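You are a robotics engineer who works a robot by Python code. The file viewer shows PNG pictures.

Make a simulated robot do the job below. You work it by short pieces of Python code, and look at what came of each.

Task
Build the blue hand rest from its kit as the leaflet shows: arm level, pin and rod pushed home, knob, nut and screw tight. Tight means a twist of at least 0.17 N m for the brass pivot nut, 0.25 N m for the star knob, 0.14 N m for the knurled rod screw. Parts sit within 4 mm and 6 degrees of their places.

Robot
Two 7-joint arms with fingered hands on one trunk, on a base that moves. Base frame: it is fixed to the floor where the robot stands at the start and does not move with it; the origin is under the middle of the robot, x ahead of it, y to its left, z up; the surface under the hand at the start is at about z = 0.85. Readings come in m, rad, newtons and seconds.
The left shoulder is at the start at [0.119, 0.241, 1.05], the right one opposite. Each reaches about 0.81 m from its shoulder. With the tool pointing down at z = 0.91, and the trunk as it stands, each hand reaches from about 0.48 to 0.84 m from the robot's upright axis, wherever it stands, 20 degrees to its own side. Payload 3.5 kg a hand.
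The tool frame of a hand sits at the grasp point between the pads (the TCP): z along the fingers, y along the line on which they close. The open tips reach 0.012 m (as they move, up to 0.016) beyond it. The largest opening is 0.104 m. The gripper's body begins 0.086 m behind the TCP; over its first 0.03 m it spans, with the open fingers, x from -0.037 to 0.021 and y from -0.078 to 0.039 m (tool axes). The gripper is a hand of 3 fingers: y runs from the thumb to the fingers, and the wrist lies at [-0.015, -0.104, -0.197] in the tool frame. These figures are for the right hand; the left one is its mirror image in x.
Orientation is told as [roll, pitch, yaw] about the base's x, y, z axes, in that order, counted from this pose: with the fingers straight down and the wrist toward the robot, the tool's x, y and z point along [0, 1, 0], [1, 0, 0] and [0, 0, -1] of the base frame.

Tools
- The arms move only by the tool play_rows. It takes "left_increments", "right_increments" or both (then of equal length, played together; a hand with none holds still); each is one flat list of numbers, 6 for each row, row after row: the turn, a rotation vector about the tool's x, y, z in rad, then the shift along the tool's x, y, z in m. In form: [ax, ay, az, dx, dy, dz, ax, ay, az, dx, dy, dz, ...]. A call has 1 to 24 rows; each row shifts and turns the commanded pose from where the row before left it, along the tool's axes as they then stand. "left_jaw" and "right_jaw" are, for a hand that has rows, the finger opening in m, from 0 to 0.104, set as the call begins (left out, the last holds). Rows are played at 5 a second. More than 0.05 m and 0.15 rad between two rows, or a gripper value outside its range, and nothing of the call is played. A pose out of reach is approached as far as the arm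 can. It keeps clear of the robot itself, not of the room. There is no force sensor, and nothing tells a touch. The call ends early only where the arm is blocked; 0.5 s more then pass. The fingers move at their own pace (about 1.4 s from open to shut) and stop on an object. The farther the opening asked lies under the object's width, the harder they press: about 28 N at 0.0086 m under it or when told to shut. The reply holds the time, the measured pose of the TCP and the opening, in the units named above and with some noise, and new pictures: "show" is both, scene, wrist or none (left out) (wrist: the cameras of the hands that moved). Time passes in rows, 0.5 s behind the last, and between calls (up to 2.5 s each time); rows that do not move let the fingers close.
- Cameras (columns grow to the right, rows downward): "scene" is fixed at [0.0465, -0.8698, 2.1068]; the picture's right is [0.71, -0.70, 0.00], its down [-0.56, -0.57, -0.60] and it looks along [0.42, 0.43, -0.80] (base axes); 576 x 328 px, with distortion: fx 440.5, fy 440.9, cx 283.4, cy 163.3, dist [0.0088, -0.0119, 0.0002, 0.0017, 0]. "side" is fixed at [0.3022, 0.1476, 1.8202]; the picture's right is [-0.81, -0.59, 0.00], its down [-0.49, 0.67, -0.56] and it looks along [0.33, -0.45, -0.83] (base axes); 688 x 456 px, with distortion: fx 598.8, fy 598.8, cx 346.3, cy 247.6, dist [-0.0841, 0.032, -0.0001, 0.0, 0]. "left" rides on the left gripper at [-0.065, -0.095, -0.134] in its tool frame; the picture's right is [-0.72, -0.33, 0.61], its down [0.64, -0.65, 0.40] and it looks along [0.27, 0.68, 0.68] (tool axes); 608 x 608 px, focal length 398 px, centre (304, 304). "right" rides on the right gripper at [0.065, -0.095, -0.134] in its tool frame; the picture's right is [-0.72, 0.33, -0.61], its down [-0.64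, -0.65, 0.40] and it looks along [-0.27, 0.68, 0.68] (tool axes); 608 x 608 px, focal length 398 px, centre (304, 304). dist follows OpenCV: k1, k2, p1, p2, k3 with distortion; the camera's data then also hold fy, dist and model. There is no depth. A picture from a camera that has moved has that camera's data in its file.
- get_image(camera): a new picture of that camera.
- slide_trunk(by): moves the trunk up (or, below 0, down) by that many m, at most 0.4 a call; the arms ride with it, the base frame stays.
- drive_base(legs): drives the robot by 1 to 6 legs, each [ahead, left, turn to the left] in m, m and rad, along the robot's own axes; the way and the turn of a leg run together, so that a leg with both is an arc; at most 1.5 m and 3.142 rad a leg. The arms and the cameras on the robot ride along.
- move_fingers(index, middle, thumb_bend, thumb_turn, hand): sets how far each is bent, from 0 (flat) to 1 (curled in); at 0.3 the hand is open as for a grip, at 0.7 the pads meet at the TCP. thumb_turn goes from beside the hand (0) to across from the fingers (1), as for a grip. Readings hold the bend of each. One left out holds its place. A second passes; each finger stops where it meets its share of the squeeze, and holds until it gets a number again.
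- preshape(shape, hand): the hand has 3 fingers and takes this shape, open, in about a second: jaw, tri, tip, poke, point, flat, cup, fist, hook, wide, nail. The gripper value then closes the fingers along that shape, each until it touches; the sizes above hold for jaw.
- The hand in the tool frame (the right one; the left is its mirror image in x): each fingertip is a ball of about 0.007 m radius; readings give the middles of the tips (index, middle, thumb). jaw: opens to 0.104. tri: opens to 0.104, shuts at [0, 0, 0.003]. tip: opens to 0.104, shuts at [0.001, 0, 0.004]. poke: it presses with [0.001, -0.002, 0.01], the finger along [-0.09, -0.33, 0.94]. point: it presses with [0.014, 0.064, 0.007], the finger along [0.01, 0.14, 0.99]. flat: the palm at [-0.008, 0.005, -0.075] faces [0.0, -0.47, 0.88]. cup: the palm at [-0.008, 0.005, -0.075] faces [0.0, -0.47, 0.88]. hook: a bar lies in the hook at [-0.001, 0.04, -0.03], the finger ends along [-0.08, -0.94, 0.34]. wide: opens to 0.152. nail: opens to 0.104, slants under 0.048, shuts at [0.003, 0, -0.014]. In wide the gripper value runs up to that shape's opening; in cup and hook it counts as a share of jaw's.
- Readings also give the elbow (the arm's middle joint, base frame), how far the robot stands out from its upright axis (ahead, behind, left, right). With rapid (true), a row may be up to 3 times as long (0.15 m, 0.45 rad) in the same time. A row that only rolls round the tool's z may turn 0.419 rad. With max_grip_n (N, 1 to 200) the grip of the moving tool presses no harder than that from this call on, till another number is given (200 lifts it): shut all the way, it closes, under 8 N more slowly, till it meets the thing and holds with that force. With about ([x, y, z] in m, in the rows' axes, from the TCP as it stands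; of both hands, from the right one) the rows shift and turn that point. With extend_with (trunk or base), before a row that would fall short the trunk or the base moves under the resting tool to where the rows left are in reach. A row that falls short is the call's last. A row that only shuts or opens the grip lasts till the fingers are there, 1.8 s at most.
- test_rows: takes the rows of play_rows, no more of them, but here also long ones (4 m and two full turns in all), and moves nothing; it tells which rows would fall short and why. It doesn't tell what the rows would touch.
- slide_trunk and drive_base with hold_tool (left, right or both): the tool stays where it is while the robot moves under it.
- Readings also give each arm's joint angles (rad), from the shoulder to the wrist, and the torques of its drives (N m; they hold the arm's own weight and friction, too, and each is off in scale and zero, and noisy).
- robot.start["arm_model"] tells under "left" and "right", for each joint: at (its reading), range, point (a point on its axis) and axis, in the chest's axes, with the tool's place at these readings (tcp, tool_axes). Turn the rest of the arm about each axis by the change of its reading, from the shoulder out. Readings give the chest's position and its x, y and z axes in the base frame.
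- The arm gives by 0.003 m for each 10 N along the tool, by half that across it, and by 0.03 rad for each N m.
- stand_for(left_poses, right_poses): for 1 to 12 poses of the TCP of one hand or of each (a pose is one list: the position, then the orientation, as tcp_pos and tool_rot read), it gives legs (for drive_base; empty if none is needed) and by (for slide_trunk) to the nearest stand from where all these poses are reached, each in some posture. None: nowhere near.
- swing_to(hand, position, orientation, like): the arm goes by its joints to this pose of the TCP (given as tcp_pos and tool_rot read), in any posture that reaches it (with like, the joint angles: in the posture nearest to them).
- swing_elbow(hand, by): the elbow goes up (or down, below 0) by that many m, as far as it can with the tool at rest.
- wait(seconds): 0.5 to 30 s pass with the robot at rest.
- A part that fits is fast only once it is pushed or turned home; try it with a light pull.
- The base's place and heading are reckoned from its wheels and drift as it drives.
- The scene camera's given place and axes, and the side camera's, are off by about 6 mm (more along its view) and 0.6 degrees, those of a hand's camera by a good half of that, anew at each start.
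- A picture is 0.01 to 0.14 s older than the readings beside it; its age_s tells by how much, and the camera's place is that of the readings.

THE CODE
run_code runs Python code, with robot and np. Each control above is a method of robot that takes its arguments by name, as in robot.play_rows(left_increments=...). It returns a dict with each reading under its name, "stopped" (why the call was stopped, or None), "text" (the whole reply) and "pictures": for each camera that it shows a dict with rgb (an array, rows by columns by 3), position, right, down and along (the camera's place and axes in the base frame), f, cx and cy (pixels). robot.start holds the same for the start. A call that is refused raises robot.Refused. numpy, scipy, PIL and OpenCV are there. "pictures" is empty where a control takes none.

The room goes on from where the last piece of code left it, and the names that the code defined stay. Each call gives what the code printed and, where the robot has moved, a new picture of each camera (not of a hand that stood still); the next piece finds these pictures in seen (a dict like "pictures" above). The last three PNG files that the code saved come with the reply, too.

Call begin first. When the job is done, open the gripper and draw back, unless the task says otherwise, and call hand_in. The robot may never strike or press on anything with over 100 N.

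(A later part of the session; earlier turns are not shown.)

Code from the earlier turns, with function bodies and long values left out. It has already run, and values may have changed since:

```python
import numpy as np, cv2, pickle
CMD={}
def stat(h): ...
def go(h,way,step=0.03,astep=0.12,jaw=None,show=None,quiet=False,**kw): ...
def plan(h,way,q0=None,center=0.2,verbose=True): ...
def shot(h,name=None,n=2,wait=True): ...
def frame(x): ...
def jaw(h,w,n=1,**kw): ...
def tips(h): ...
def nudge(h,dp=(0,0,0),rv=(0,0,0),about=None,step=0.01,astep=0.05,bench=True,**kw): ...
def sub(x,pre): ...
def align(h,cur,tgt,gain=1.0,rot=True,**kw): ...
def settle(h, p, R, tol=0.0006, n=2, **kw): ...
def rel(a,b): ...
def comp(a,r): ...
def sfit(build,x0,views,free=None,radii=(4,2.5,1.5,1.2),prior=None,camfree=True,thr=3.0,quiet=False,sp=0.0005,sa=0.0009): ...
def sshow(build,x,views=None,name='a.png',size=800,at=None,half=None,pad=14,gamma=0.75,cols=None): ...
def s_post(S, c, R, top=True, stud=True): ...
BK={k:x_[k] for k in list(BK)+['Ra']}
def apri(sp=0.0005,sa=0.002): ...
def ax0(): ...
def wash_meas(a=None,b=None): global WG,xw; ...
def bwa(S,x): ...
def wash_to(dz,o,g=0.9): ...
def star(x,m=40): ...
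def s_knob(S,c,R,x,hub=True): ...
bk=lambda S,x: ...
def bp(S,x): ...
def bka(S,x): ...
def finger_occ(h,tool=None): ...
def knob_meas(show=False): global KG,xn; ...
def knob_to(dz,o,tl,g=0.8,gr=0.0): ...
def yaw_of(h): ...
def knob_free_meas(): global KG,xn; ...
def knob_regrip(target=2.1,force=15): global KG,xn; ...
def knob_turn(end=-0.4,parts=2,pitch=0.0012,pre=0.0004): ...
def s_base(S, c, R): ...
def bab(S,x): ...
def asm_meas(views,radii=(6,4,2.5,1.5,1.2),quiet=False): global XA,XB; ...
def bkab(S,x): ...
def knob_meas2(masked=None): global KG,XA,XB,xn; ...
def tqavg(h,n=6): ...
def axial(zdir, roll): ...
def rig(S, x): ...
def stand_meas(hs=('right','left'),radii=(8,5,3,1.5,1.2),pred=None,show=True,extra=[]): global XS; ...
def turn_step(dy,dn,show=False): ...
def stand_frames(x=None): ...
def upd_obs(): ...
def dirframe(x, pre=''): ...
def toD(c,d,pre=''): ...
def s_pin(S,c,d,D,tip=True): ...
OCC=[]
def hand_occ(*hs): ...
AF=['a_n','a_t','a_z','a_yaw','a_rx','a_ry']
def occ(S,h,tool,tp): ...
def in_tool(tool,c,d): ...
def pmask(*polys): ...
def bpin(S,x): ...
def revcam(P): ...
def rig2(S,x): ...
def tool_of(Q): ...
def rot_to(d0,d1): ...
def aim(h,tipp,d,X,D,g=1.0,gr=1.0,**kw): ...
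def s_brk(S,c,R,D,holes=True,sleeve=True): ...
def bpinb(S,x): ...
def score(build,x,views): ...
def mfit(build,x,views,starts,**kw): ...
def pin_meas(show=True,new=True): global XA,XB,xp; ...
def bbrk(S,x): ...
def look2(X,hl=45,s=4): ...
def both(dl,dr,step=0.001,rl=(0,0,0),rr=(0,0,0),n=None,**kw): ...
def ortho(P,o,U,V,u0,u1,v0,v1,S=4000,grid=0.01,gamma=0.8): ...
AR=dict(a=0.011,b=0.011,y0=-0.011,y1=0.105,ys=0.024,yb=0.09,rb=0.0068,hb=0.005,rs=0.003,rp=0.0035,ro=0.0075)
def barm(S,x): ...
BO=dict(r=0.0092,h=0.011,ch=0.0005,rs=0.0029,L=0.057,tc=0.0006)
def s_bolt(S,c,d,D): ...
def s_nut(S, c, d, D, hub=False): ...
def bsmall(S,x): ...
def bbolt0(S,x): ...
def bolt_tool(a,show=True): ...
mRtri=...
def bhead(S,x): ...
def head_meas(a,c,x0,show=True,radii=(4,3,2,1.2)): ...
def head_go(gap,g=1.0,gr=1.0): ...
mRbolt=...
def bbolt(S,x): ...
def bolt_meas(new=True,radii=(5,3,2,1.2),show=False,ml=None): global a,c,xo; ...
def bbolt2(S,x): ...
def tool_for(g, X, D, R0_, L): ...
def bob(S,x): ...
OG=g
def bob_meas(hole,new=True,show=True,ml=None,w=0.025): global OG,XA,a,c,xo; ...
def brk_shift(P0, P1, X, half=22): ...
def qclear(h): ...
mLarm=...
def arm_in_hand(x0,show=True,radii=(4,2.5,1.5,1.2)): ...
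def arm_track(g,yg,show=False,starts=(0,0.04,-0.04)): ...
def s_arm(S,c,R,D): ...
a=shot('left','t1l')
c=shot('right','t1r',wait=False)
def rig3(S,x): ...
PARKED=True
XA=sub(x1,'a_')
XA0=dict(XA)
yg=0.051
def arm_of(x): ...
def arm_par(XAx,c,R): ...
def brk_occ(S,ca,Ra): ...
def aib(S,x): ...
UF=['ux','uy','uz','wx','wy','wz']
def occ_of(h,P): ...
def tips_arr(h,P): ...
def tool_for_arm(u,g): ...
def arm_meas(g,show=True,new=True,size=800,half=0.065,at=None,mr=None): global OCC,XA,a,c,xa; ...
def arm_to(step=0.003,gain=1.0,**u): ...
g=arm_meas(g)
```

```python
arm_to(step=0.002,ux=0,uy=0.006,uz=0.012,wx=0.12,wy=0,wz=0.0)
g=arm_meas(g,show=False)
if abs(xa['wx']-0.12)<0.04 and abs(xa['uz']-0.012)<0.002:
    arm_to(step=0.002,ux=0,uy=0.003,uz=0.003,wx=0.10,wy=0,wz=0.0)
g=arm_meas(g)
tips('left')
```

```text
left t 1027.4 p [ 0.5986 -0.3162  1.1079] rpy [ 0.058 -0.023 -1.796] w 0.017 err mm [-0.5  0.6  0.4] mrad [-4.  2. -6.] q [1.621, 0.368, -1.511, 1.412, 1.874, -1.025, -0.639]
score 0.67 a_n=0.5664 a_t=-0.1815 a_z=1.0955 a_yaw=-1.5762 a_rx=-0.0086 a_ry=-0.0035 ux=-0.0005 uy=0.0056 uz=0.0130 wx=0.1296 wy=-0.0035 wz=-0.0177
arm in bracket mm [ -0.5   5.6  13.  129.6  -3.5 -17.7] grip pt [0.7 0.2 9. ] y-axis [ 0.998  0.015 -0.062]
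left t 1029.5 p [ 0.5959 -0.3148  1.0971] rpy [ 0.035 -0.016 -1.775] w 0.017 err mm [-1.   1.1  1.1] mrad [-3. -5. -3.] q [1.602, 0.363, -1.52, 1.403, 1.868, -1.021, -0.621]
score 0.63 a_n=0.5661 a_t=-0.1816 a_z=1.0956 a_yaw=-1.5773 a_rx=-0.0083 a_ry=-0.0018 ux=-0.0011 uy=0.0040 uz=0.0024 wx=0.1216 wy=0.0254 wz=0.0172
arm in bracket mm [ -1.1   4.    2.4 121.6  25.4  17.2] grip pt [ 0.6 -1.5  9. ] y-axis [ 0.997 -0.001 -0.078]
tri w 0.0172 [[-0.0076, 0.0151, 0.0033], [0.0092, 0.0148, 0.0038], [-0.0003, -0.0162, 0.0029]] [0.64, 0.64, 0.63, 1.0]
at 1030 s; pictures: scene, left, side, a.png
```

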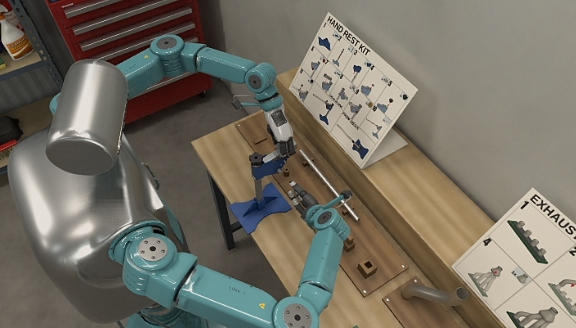

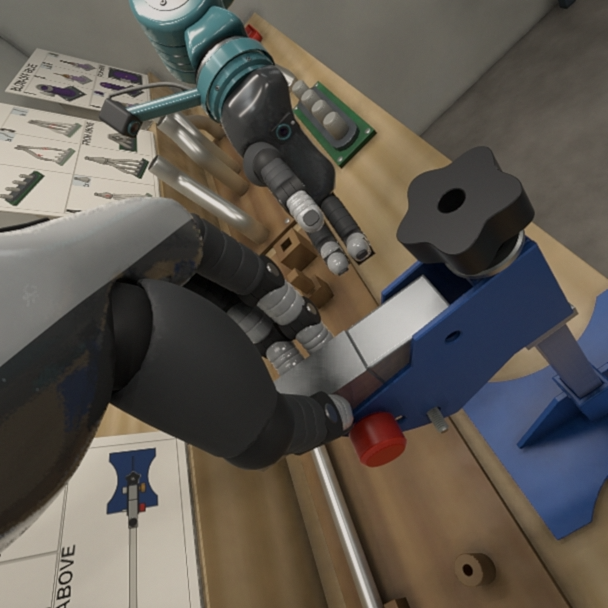

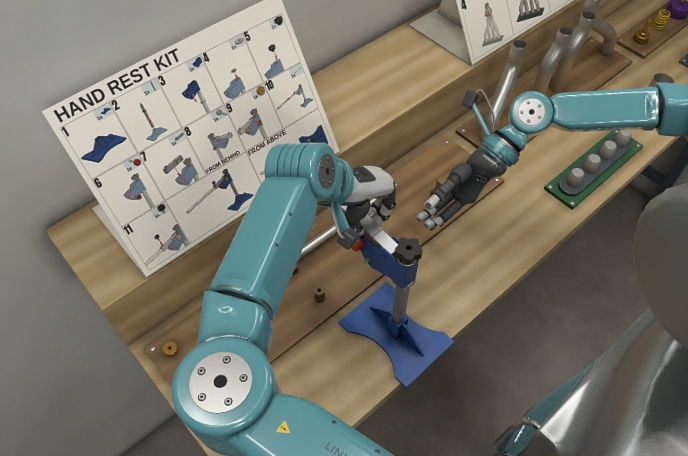

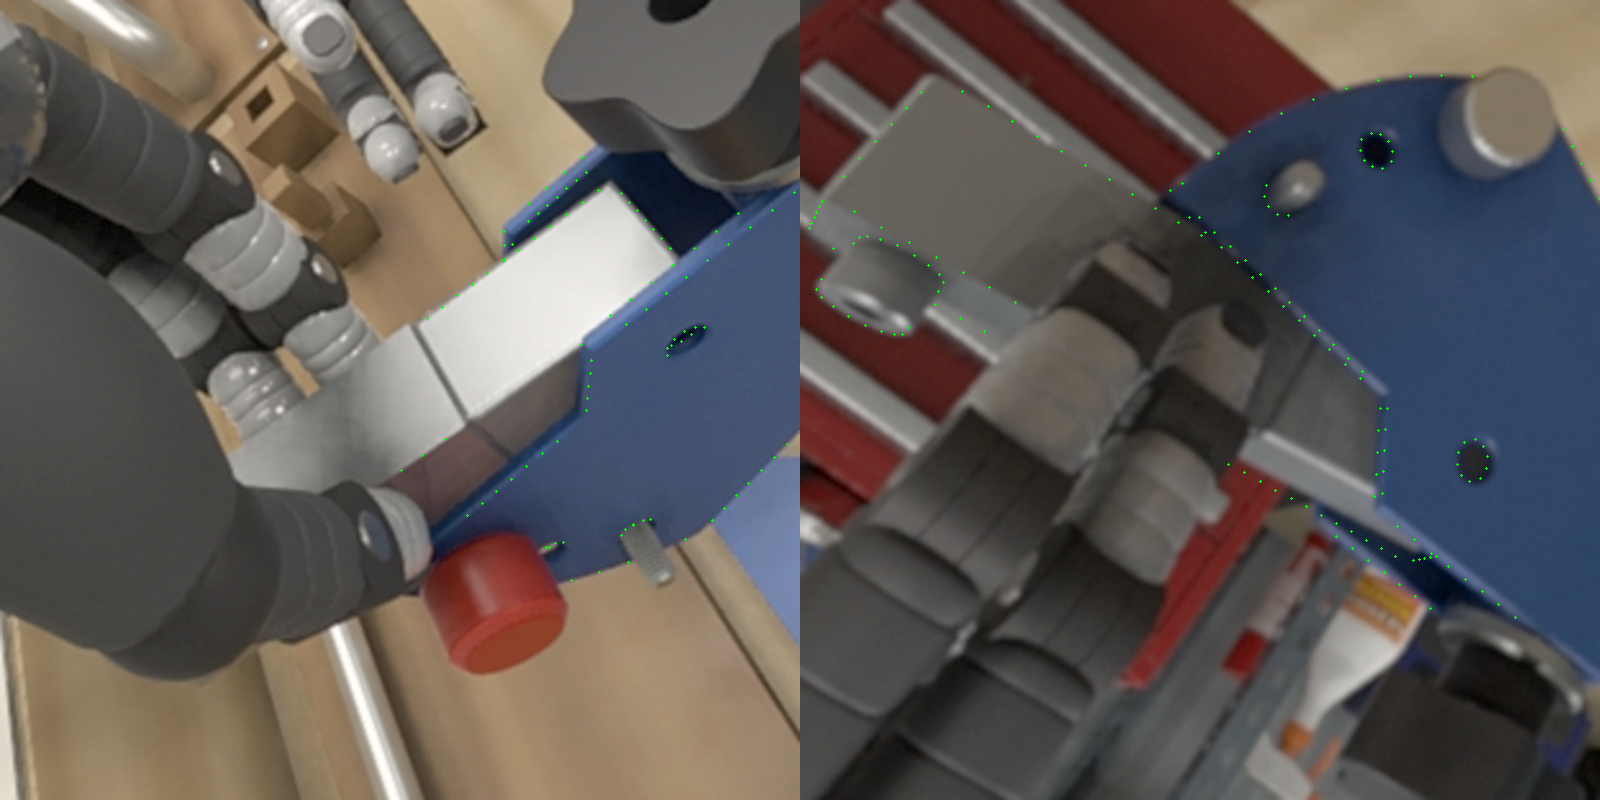

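```python
def arm_meas(g,show=True,new=True,size=800,half=0.065,at=None,mr=None,inside=True,views=('l','r')):
    global a,c,OCC,XA,xa
    if new:
        a=shot('left','al',n=1); c=shot('right','ar',n=1,wait=False)
    a['mask']=mLarm; c['mask']=mRtri if mr is None else mr
    OCC=[('left',a['tool'],np.array(a['read']['left_fingertips']))]
    x={'a_'+k:v for k,v in XA.items()}; x.update(arm_par(XA,*comp(a['tool'],g)))
    pr={'a_z':0.0007,'a_n':0.0015,'a_t':0.002,'a_rx':0.006,'a_ry':0.008,'a_yaw':0.015}
    pr={k:(XA0[k[2:]],v) for k,v in pr.items()}
    x.update(ux=0,wz=0,wy=0); pr.update(ux=(0,0.0001),wz=(0,0.002),wy=(0,0.004))
    V=[a,c] if len(views)==2 else [a]
    xa=mfit(aib,x,V,[{},{'uz':0.001,'wx':-0.02},{'uz':-0.001,'wx':0.02}],free=AF+UF,radii=(4,2.5,1.5,1.2),prior=pr,sp=0.0007,sa=0.0015)
    XA=sub(xa,'a_')
    g2=rel(a['tool'],arm_of(xa))
    print('arm in bracket mm',np.round([xa[k]*1000 for k in UF],1),'grip pt',((g2[0]+g2[1][:,1]*yg)*1000).round(1),'y-axis',g2[1][:,1].round(3))
    if show:
        ca,Ra=frame(XA)
        sshow(aib,xa,None,'a.png',size=size,at=ca+Ra@np.array(at if at is not None else [0,0.07,0.0]),half=half)
    return g2
g=arm_meas(g,new=False,show=False)
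arm_to(step=0.0015,uy=0.0,uz=0.0003,wx=0.045)
g=arm_meas(g,at=[0,0.07,-0.015])
tips('left')
```

```text
score 0.63 a_n=0.5662 a_t=-0.1818 a_z=1.0957 a_yaw=-1.5743 a_rx=-0.0082 a_ry=-0.0033 ux=-0.0001 uy=0.0043 uz=0.0008 wx=0.1418 wy=-0.0016 wz=0.0030
arm in bracket mm [ -0.1   4.3   0.8 141.8  -1.6   3. ] grip pt [0.9 0.1 9.4] y-axis [ 0.995  0.01  -0.098]
left t 1031.7 p [ 0.5931 -0.3142  1.0908] rpy [-0.066 -0.008 -1.767] w 0.0172 err mm [-0.8  1.1  0.1] mrad [ 4. -2.  4.] q [1.58, 0.328, -1.501, 1.312, 1.936, -1.094, -0.648]
score 0.70 a_n=0.5663 a_t=-0.1820 a_z=1.0956 a_yaw=-1.5718 a_rx=-0.0070 a_ry=-0.0044 ux=0.0001 uy=-0.0003 uz=0.0001 wx=0.0457 wy=-0.0007 wz=0.0019
arm in bracket mm [ 0.1 -0.3  0.1 45.7 -0.7  1.9] grip pt [1.1 0.5 9.1] y-axis [ 0.995  0.014 -0.1  ]
tri w 0.0172 [[-0.0076, 0.0151, 0.0033], [0.0092, 0.0148, 0.0038], [0.0016, -0.0162, 0.0024]] [0.64, 0.64, 0.63, 1.0]
at 1032 s; pictures: scene, left, side, a.png
```

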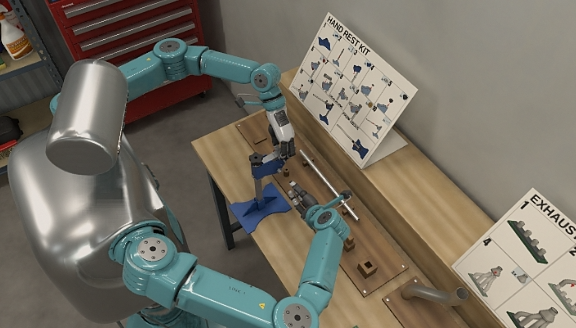

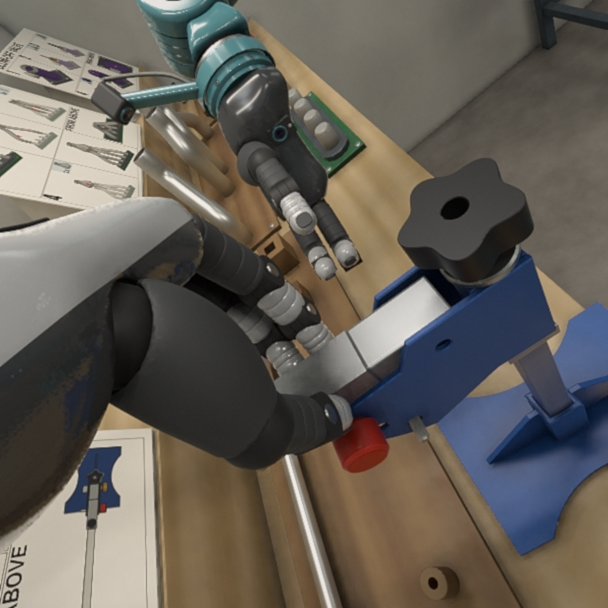

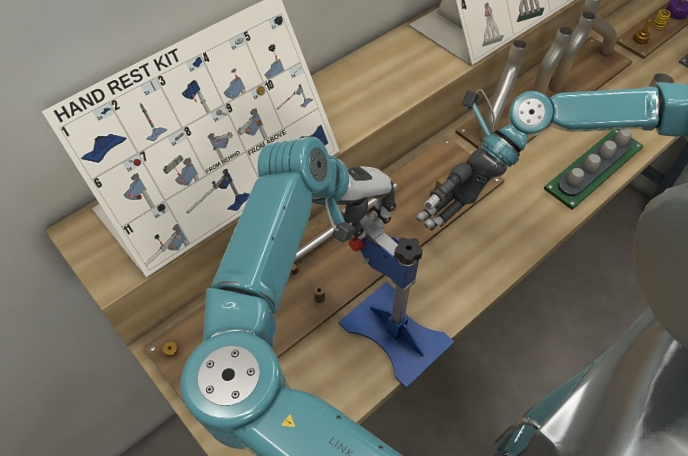

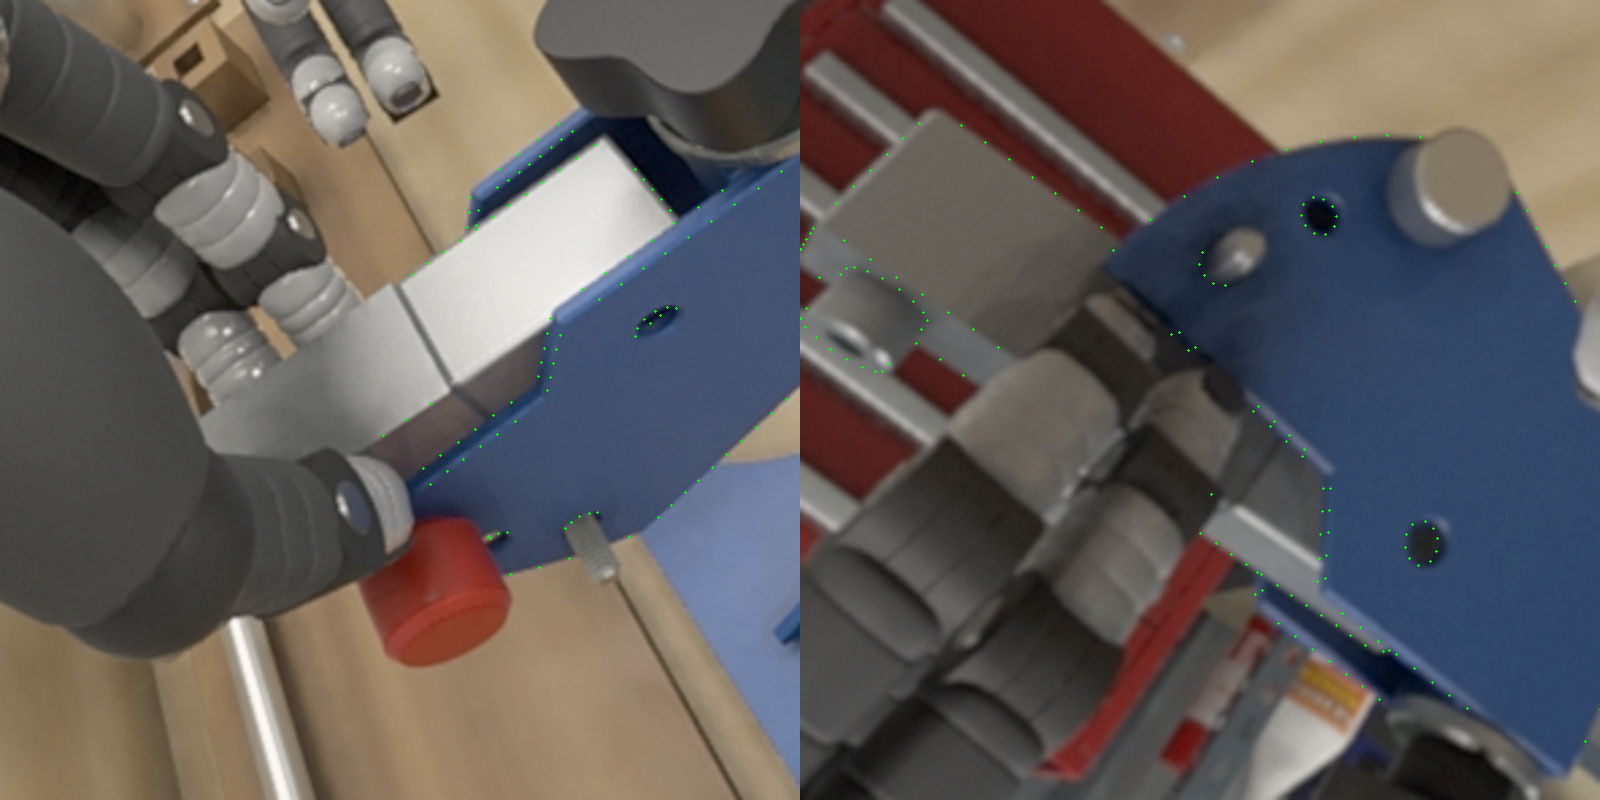

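```python
ca,Ra=frame(XA)
cb=ca+Ra@np.array([BK['w']+0.005+BO['h'],BK['yc'],BK['zc']-0.0005]); db=-Ra[:,0]
xb=toD(cb,db); print(xb)
def pb(S,x):
    for o in OCC: occ(S,*o)
    ca,Ra=frame(sub(x,'a_'))
    s_brk(S,ca,Ra,BK); s_post(S,ca-Ra[:,2]*0.0015,Ra,top=False,stud=False)
    global PARKED
    P_=PARKED; PARKED=False; brk_occ(S,ca,Ra); PARKED=P_
    s_arm(S,*arm_of(x),AR)
    s_bolt(S,*dirframe(x),BO)
x=dict(xa); x.update(xb)
pr={k:(xa[k],0.0003 if k in('a_n','a_t','a_z') else 0.003) for k in AF}; pr.update(dn=(xb['dn'],0.02),dz=(xb['dz'],0.02))
xp=mfit(pb,x,[a,c],[{},{'t':0.002},{'t':-0.002}],free=AF+['n','t','z','dn','dz'],radii=(4,2.5,1.5,1.2),prior=pr,sp=0.0007,sa=0.0015)
cb,db=dirframe(xp); ca,Ra=frame(sub(xp,'a_'))
print('bolt in bracket',(Ra.T@(cb-ca)*1000).round(1),(Ra.T@db).round(3))
sshow(pb,xp,None,'a.png',size=800,at=cb+db*0.025,half=0.04)
tips('right')
```

```text
{'n': np.float64(0.6293087712363101), 't': np.float64(-0.213855782971465), 'z': np.float64(1.0359050959474416), 'dn': np.float64(0.001052151504273909), 'dz': np.float64(-0.0043830469628552485), 'sg': np.float64(1.0)}
score 0.71 a_n=0.5663 a_t=-0.1820 a_z=1.0955 a_yaw=-1.5719 a_rx=-0.0068 a_ry=-0.0048 n=0.6293 t=-0.2133 z=1.0365 dn=0.0126 dz=-0.0035
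bolt in bracket [ 31.   63.5 -58.7] [-1.     0.011  0.001]
tri w 0.0292 [[0.0086, 0.0201, 0.0043], [-0.0084, 0.0197, 0.0036], [-0.0001, -0.0218, 0.0022]] [0.6, 0.6, 0.59, 1.0]
at 1032 s; pictures: a.png
```

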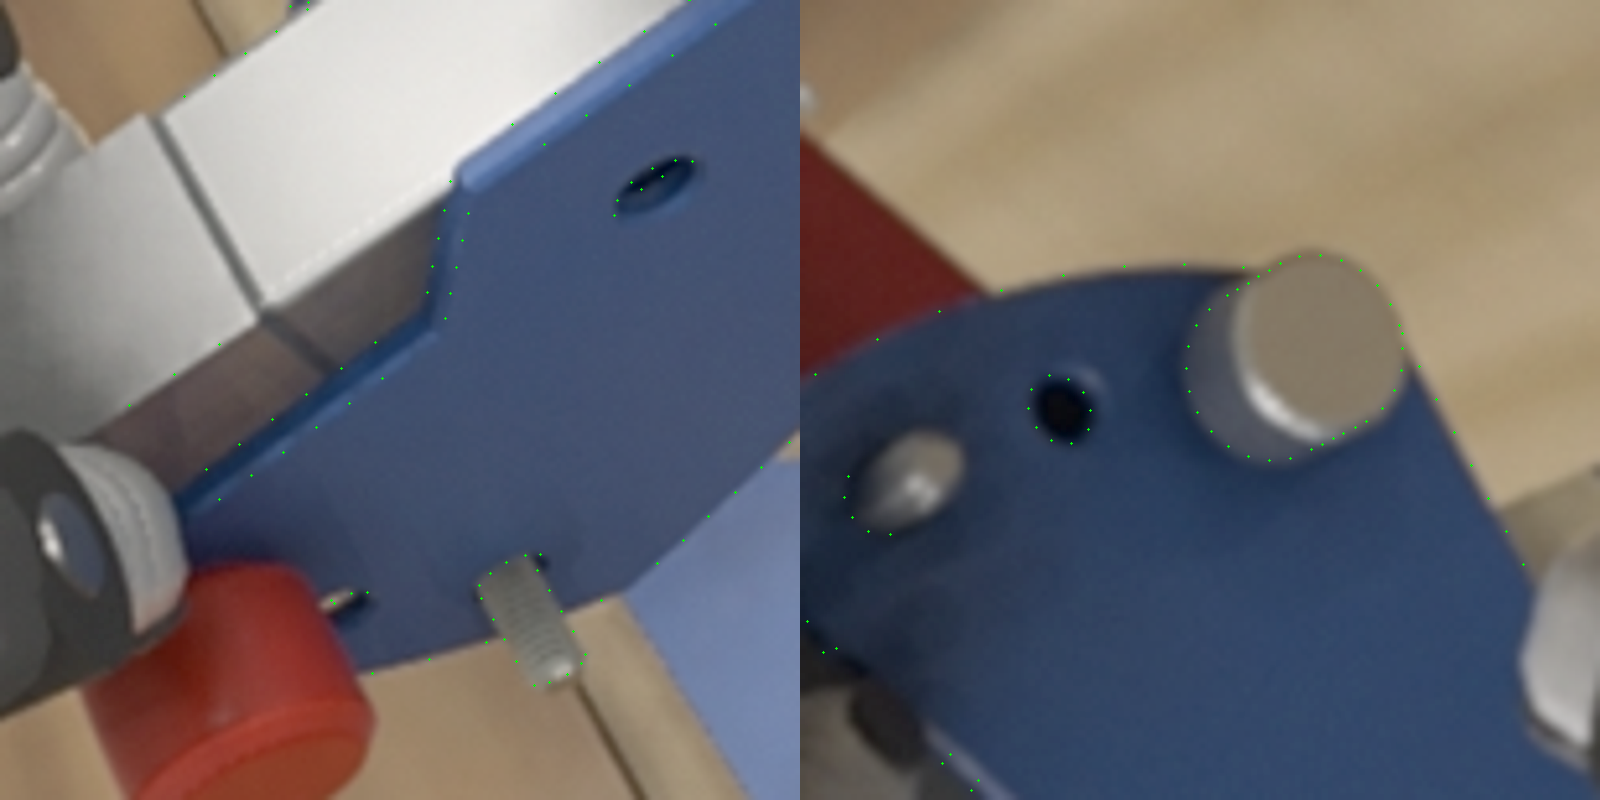

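```python
Rr=axial(db,1.5)
HG=np.array([-0.0005,0.0015,-0.0015])
pg=cb-Rr@HG
CMD['right']=shot('right')['tool']
way=[(pg-db*0.045,Rr),(pg-db*0.018,Rr)]
plan('right',way+[(pg,Rr)])
go('right',way,step=0.01)
settle('right',pg-db*0.018,Rr)
g=arm_meas(g,at=[0,0.06,-0.03],half=0.08)
x=dict(xa); x.update(toD(cb,db))
xp=mfit(pb,x,[a,c],[{}],free=AF+['n','t','z','dn','dz'],radii=(4,2.5,1.5,1.2),prior=pr,sp=0.0007,sa=0.0015)
cb,db=dirframe(xp)
print('head in tool',in_tool(tool_of(sfit.views[1]),cb,db),in_tool(c['tool'],cb,db))
```

```text
plan [ 0.629 -0.257  1.038] clear 0.083 palm-brk margin 0.87 err 0.0000 [ 1.04  0.86 -1.23  1.65  1.97 -0.89  1.96]
 plan [ 0.63  -0.23   1.038] clear 0.056 palm-brk margin 0.86 err 0.0000 [ 0.97  0.78 -1.13  1.65  1.84 -0.92  2.06]
 plan [ 0.63  -0.212  1.038] clear 0.038 palm-brk margin 0.86 err 0.0000 [ 0.94  0.72 -1.08  1.66  1.76 -0.95  2.11]
right t 1035.0 p [ 0.5684 -0.357   1.037 ] rpy [ 1.504  1.496 -0.296] w 0.0292 err mm [ 1.7  0.7 -1.1] mrad [-2. -3. -4.] q [1.271, 0.822, -1.56, 1.655, 2.122, -0.707, 1.934]
settled [ 0.9 -0.7  1.4] [1.3 2.2 2.2]
score 0.70 a_n=0.5664 a_t=-0.1814 a_z=1.0955 a_yaw=-1.5732 a_rx=-0.0073 a_ry=-0.0031 ux=-0.0002 uy=-0.0006 uz=0.0013 wx=0.0279 wy=0.0005 wz=0.0013
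arm in bracket mm [-0.2 -0.6  1.3 27.9  0.5  1.3] grip pt [ 0.8 -0.1  8.8] y-axis [ 0.996  0.016 -0.082]
score 0.71 a_n=0.5663 a_t=-0.1818 a_z=1.0955 a_yaw=-1.5723 a_rx=-0.0079 a_ry=-0.0045 n=0.6301 t=-0.2134 z=1.0368 dn=-0.0006 dz=-0.0141
head in tool (array([0.0002, 0.002 , 0.0181]), array([-0.0133,  0.0072,  0.9999])) (array([-0.0007,  0.0025,  0.0171]), array([-0.0159,  0.0081,  0.9998]))
at 1038 s; pictures: scene, right, side, a.png
```

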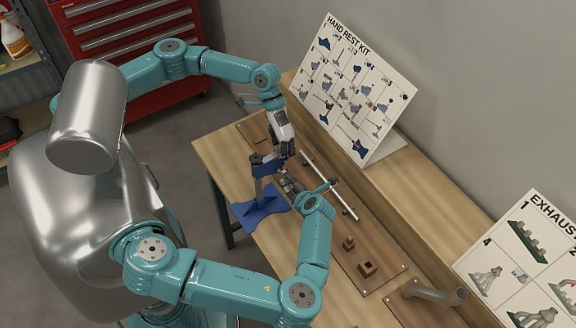

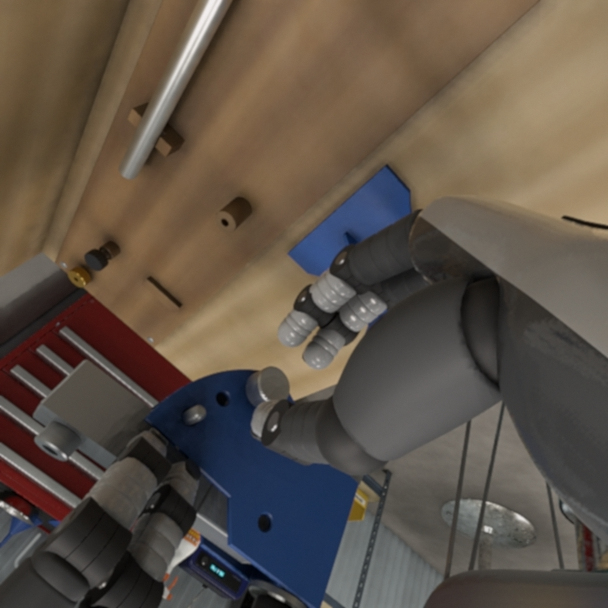

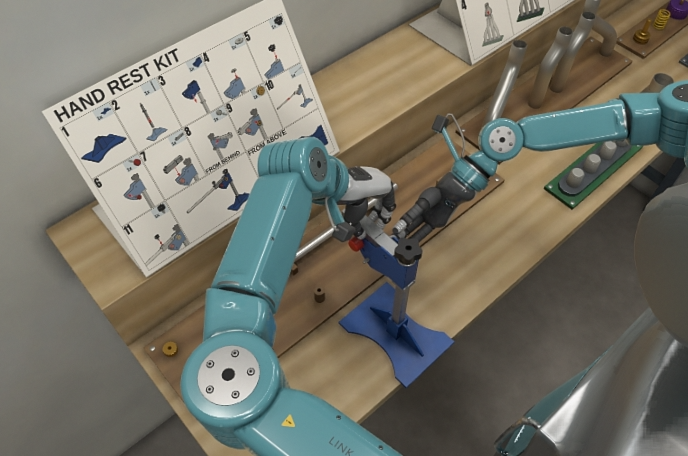

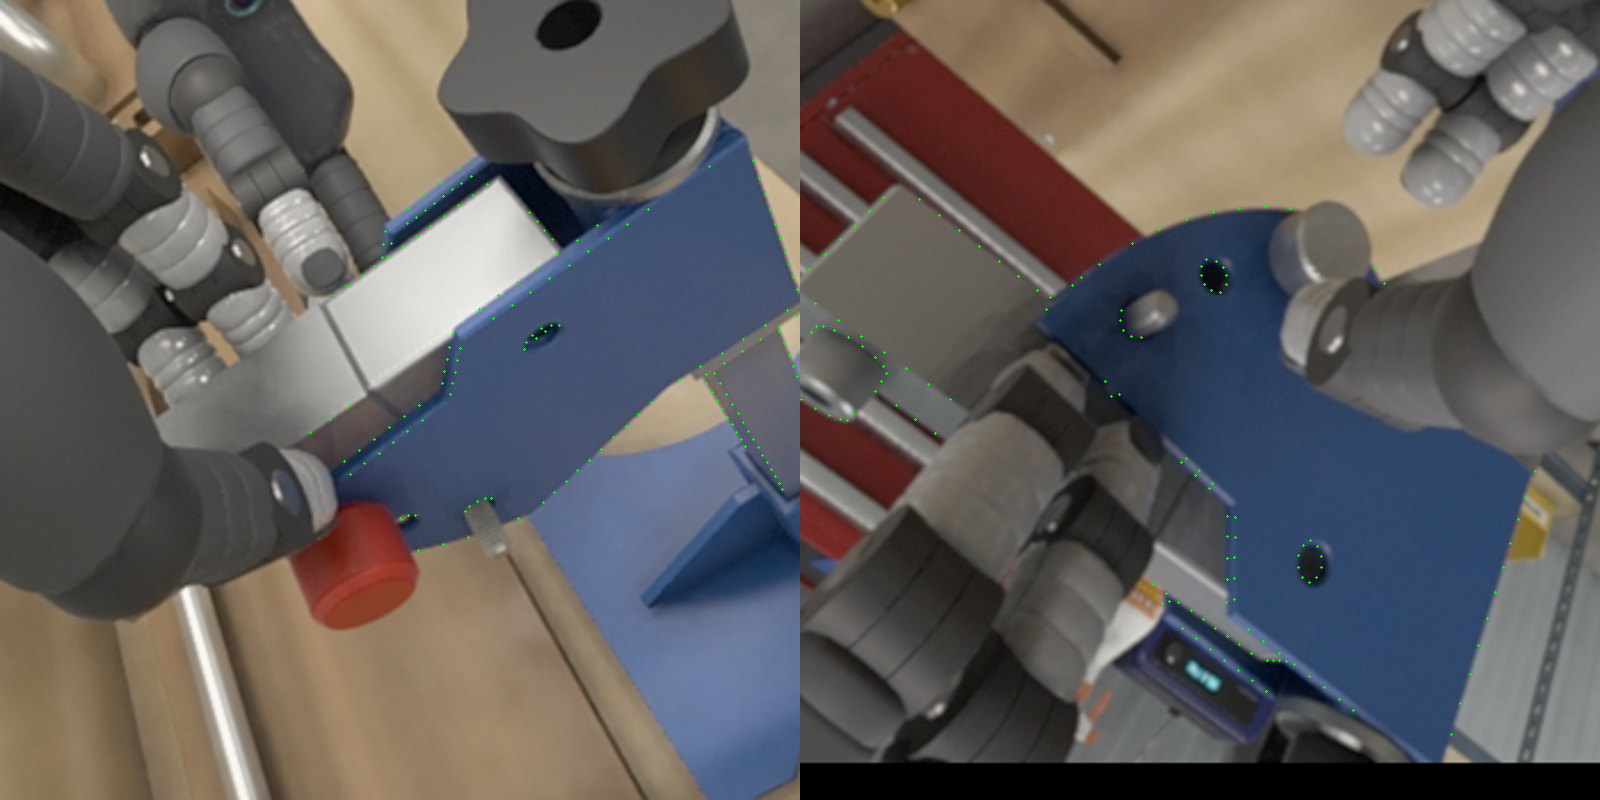

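```python
ht=0.5*(in_tool(tool_of(sfit.views[1]),cb,db)[0]+in_tool(c['tool'],cb,db)[0])
nudge('right',c['tool'][1]@(ht-HG),bench=False,step=0.004)
print('head in tool',in_tool(shot('right',n=1)['tool'],cb,db))
jaw('right',0.022,1)
jaw('right',0.0,4,max_grip_n=14)
tips('right')
g=arm_meas(g,at=[0,0.06,-0.03],half=0.08,mr=mRbolt)
print('head in tool',in_tool(c['tool'],cb,db)); stat('right')
```

```text
right t 1039.7 p [ 0.5718 -0.3363  1.0371] rpy [ 1.552  1.503 -0.239] w 0.0292 err mm [ 1.3  3.8 -0.2] mrad [ 0. -2.  1.] q [1.274, 0.775, -1.566, 1.642, 2.1, -0.693, 1.972]
head in tool (array([-0.0004,  0.0006, -0.0045]), array([-0.0096,  0.0113,  0.9999]))
tri w 0.011 [[0.0084, 0.011, 0.0036], [-0.0092, 0.0128, 0.0043], [0.0, -0.0127, 0.0037]] [0.67, 0.65, 0.66, 1.0]
score 0.71 a_n=0.5664 a_t=-0.1817 a_z=1.0955 a_yaw=-1.5723 a_rx=-0.0100 a_ry=-0.0009 ux=-0.0001 uy=-0.0007 uz=0.0008 wx=0.0336 wy=-0.0025 wz=0.0029
arm in bracket mm [-0.1 -0.7  0.8 33.6 -2.5  2.9] grip pt [0.7 0.2 9.2] y-axis [ 0.996  0.014 -0.085]
head in tool (array([-0.0008,  0.0007, -0.0046]), array([-0.0124,  0.0114,  0.9999]))
right t 1043.8 p [ 0.5721 -0.3364  1.0375] rpy [ 1.547  1.499 -0.249] w 0.0109 err mm [1.6 3.7 0.2] mrad [-1. -6. -4.] q [1.276, 0.775, -1.567, 1.646, 2.096, -0.689, 1.976]
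at 1044 s; pictures: scene, right, side, a.png
```

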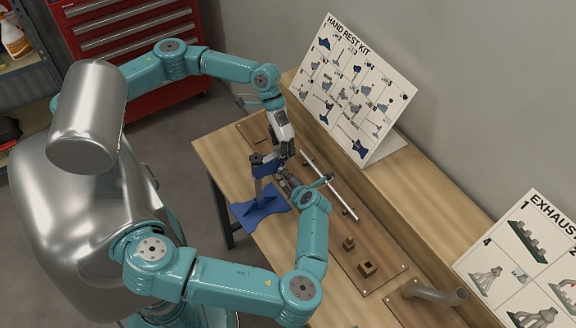

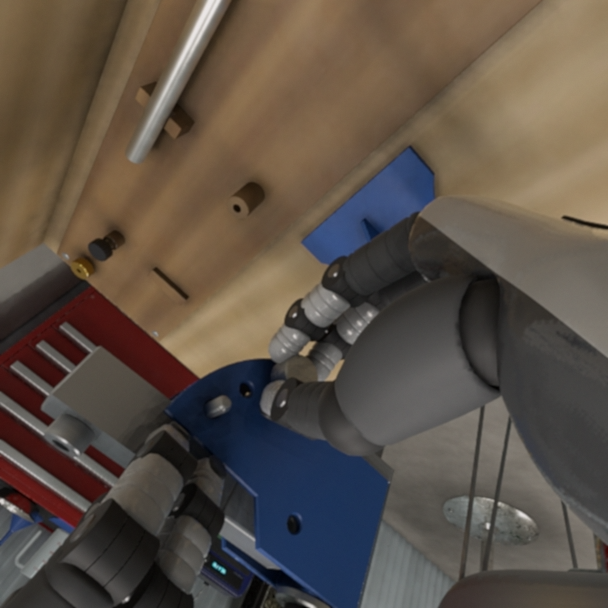

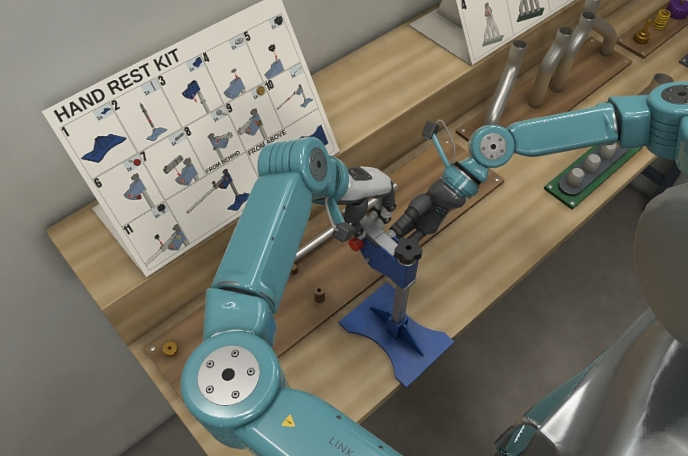

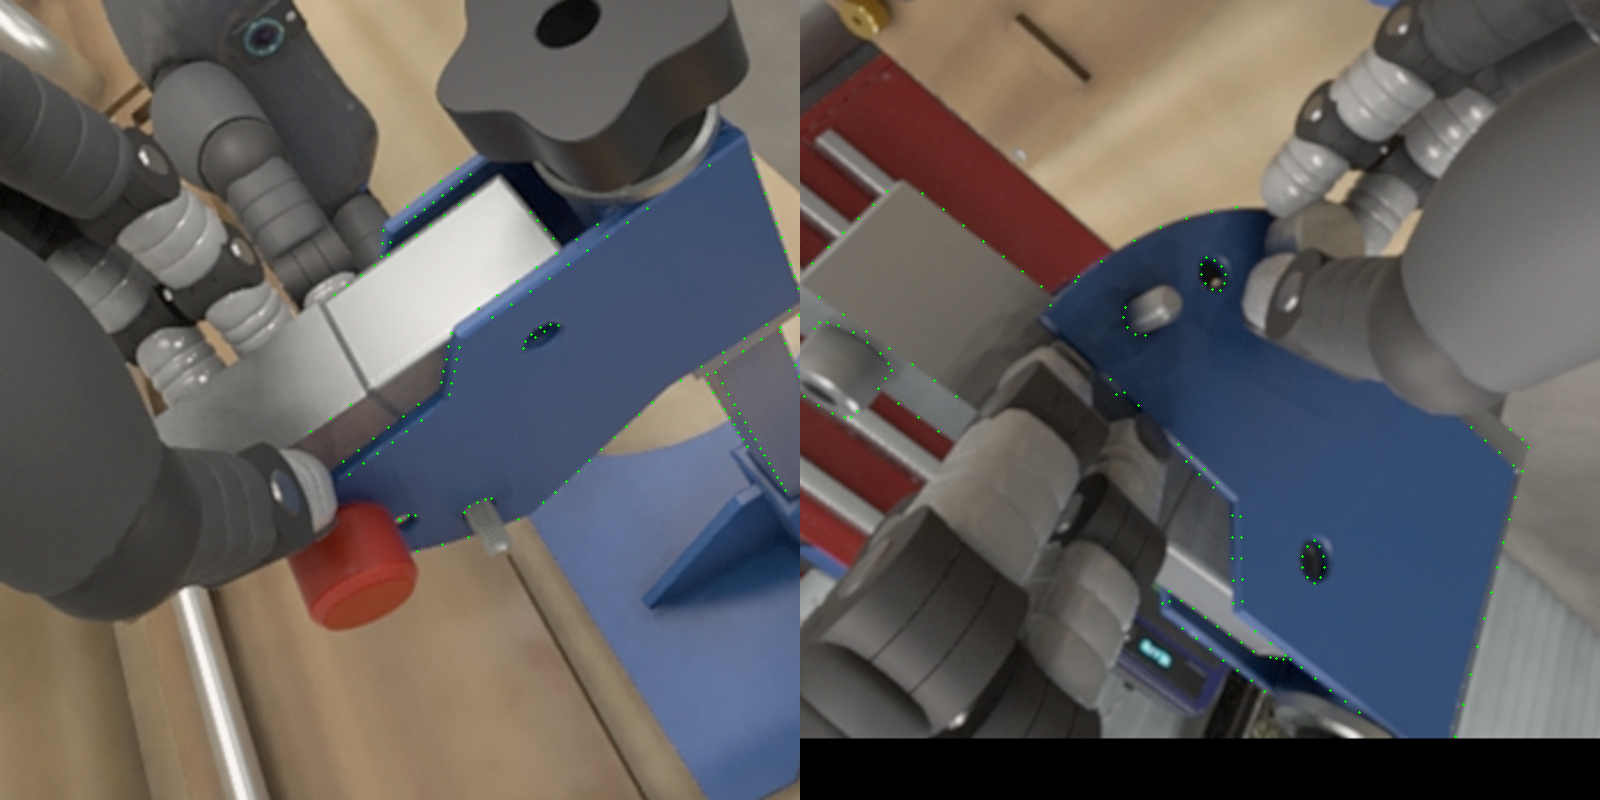

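```python
jaw('right',0.024,3)
for i in range(3):
    P=shot('right',n=1); ht=in_tool(P['tool'],cb,db)[0]; print('head in tool',ht)
    e=ht-HG
    if np.abs(e).max()<0.0008: break
    nudge('right',P['tool'][1]@e,bench=False,step=0.002)
P=shot('right',n=1); ht=in_tool(P['tool'],cb,db)[0]; print('head in tool',ht)
jaw('right',0.0,4,max_grip_n=14)
tips('right')
g=arm_meas(g,show=False,mr=mRbolt)
x=dict(xa); x.update(toD(cb,db))
OCC.append(('right',c['tool'],np.array(c['read']['right_fingertips'])))
xp=mfit(pb,x,[a,c],[{}],free=AF+['n','t','z','dn','dz'],radii=(3,2.5,1.5,1.2),prior=pr,sp=0.0007,sa=0.0015)
cb,db=dirframe(xp)
print('head in tool',in_tool(c['tool'],cb,db)); stat('right')
sshow(pb,xp,None,'a.png',size=800,at=cb+db*0.025,half=0.04)
```

```text
head in tool [-0.0004  0.0005 -0.0046]
right t 1046.5 p [ 0.5716 -0.341   1.0374] rpy [ 1.537  1.501 -0.255] w 0.0237 err mm [ 1.8  2.1 -0.8] mrad [-1. -4. -0.] q [1.276, 0.784, -1.564, 1.649, 2.1, -0.693, 1.972]
head in tool [-0.0004  0.0015 -0.0008]
head in tool [-0.0004  0.0015 -0.0009]
tri w 0.0105 [[0.0091, 0.012, 0.0036], [-0.009, 0.0113, 0.0043], [-0.0003, -0.0127, 0.0029]] [0.66, 0.66, 0.66, 1.0]
score 0.72 a_n=0.5666 a_t=-0.1820 a_z=1.0955 a_yaw=-1.5693 a_rx=-0.0099 a_ry=-0.0020 ux=-0.0001 uy=-0.0010 uz=0.0004 wx=0.0417 wy=-0.0018 wz=0.0018
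arm in bracket mm [-0.1 -1.   0.4 41.7 -1.8  1.8] grip pt [0.6 0.3 9.2] y-axis [ 0.996  0.012 -0.094]
score 0.71 a_n=0.5664 a_t=-0.1820 a_z=1.0954 a_yaw=-1.5700 a_rx=-0.0095 a_ry=-0.0027 n=0.6315 t=-0.2126 z=1.0371 dn=-0.0516 dz=-0.0112
head in tool (array([ 0.0013,  0.001 , -0.0002]), array([-0.0595,  0.004 ,  0.9982]))
right t 1049.4 p [ 0.5715 -0.3407  1.0374] rpy [ 1.528  1.5   -0.263] w 0.0105 err mm [ 1.7  2.4 -0.8] mrad [-2. -5.  1.] q [1.276, 0.782, -1.566, 1.649, 2.1, -0.695, 1.972]
at 1049 s; pictures: scene, side, a.png
```

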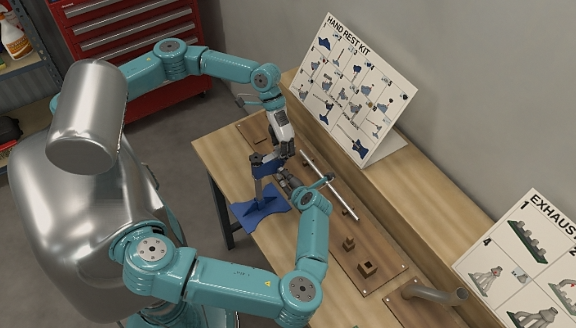

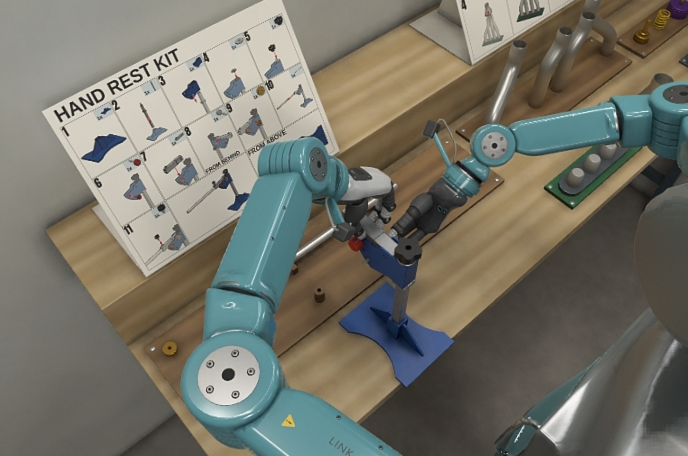

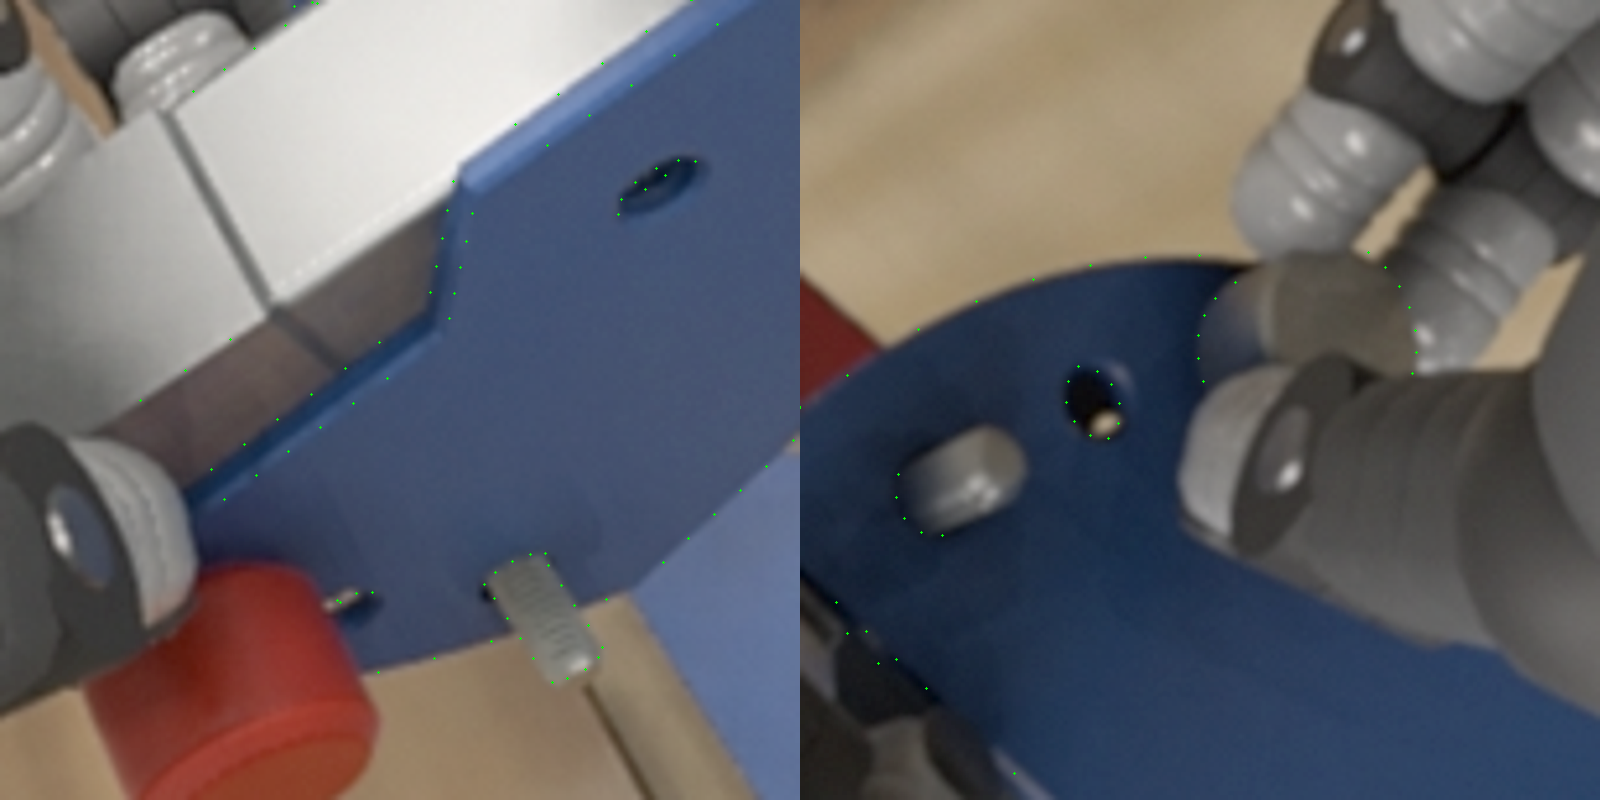

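```python
def pb_meas(show=False,half=0.04,at=None):
    global g,cb,db,xp,OG
    g=arm_meas(g,show=False,mr=mRbolt)
    cb=c['tool'][0]+c['tool'][1]@OG[0]; db=c['tool'][1]@OG[1]
    x=dict(xa); x.update(toD(cb,db))
    OCC.append(('right',c['tool'],np.array(c['read']['right_fingertips'])))
    pr={k:(xa[k],0.0003 if k in('a_n','a_t','a_z') else 0.003) for k in AF}
    pr.update(dn=(x['dn'],0.03),dz=(x['dz'],0.03),n=(x['n'],0.001),t=(x['t'],0.001),z=(x['z'],0.001))
    xp=mfit(pb,x,[a,c],[{},{'dn':0.03},{'dn':-0.03},{'dz':0.03},{'dz':-0.03}],free=AF+['n','t','z','dn','dz'],radii=(3,2.5,1.5,1.2),prior=pr,sp=0.0007,sa=0.0015)
    cb,db=dirframe(xp); ca,Ra=frame(sub(xp,'a_'))
    OG=in_tool(c['tool'],cb,db)
    tipb=Ra.T@(cb+db*BO['L']-ca)
    print('bolt head',(Ra.T@(cb-ca)*1000).round(1),'tip',(tipb*1000).round(1),'dir',(Ra.T@db).round(3),'in tool',(OG[0]*1000).round(1),OG[1].round(3))
    if show: sshow(pb,xp,None,'a.png',size=800,at=cb+db*0.035 if at is None else ca+Ra@np.array(at),half=half)
    return tipb,Ra.T@db
OG=in_tool(c['tool'],cb,db)
ca,Ra=frame(XA)
nudge('right',Ra@np.array([0.008,-0.001,0]),bench=False,step=0.002)
pb_meas()
nudge('right',Ra@np.array([0.012,0,0]),bench=False,step=0.002)
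pb_meas(show=True)
```

```text
right t 1050.7 p [ 0.5677 -0.3501  1.0384] rpy [ 1.537  1.501 -0.256] w 0.0103 err mm [0.5 0.6 0.1] mrad [-1. -4. -1.] q [1.267, 0.806, -1.553, 1.655, 2.11, -0.707, 1.951]
score 0.68 a_n=0.5664 a_t=-0.1817 a_z=1.0955 a_yaw=-1.5726 a_rx=-0.0087 a_ry=-0.0023 ux=-0.0002 uy=-0.0007 uz=0.0005 wx=0.0429 wy=-0.0021 wz=0.0024
arm in bracket mm [-0.2 -0.7  0.5 42.9 -2.1  2.4] grip pt [0.6 0.  8.9] y-axis [ 0.995  0.015 -0.096]
score 0.69 a_n=0.5664 a_t=-0.1816 a_z=1.0954 a_yaw=-1.5723 a_rx=-0.0091 a_ry=-0.0031 n=0.6311 t=-0.2230 z=1.0378 dn=-0.0467 dz=-0.0003
bolt head [ 41.1  65.3 -57.2] tip [-14.   62.6 -57. ] dir [-0.999 -0.048  0.002] in tool [ 1.5  1.  -0.6] [-0.056 -0.007  0.998]
right t 1052.7 p [ 0.5659 -0.361   1.0372] rpy [ 1.525  1.502 -0.268] w 0.0103 err mm [ 1.2  1.5 -1.1] mrad [-2. -3. -1.] q [1.257, 0.834, -1.538, 1.653, 2.126, -0.73, 1.923]
score 0.70 a_n=0.5664 a_t=-0.1820 a_z=1.0954 a_yaw=-1.5733 a_rx=-0.0093 a_ry=-0.0033 ux=-0.0001 uy=-0.0009 uz=0.0003 wx=0.0442 wy=-0.0006 wz=0.0012
arm in bracket mm [-0.1 -0.9  0.3 44.2 -0.6  1.2] grip pt [0.5 0.6 9.2] y-axis [ 0.995  0.017 -0.097]
score 0.71 a_n=0.5664 a_t=-0.1820 a_z=1.0953 a_yaw=-1.5732 a_rx=-0.0094 a_ry=-0.0033 n=0.6306 t=-0.2349 z=1.0385 dn=-0.0111 dz=-0.0215
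bolt head [ 52.5  64.8 -56.3] tip [ -2.5  64.  -57.3] dir [-1.    -0.013 -0.018] in tool [ 1.2  0.1 -0.1] [-0.021  0.017  1.   ]
at 1053 s; pictures: scene, right, side, a.png
```

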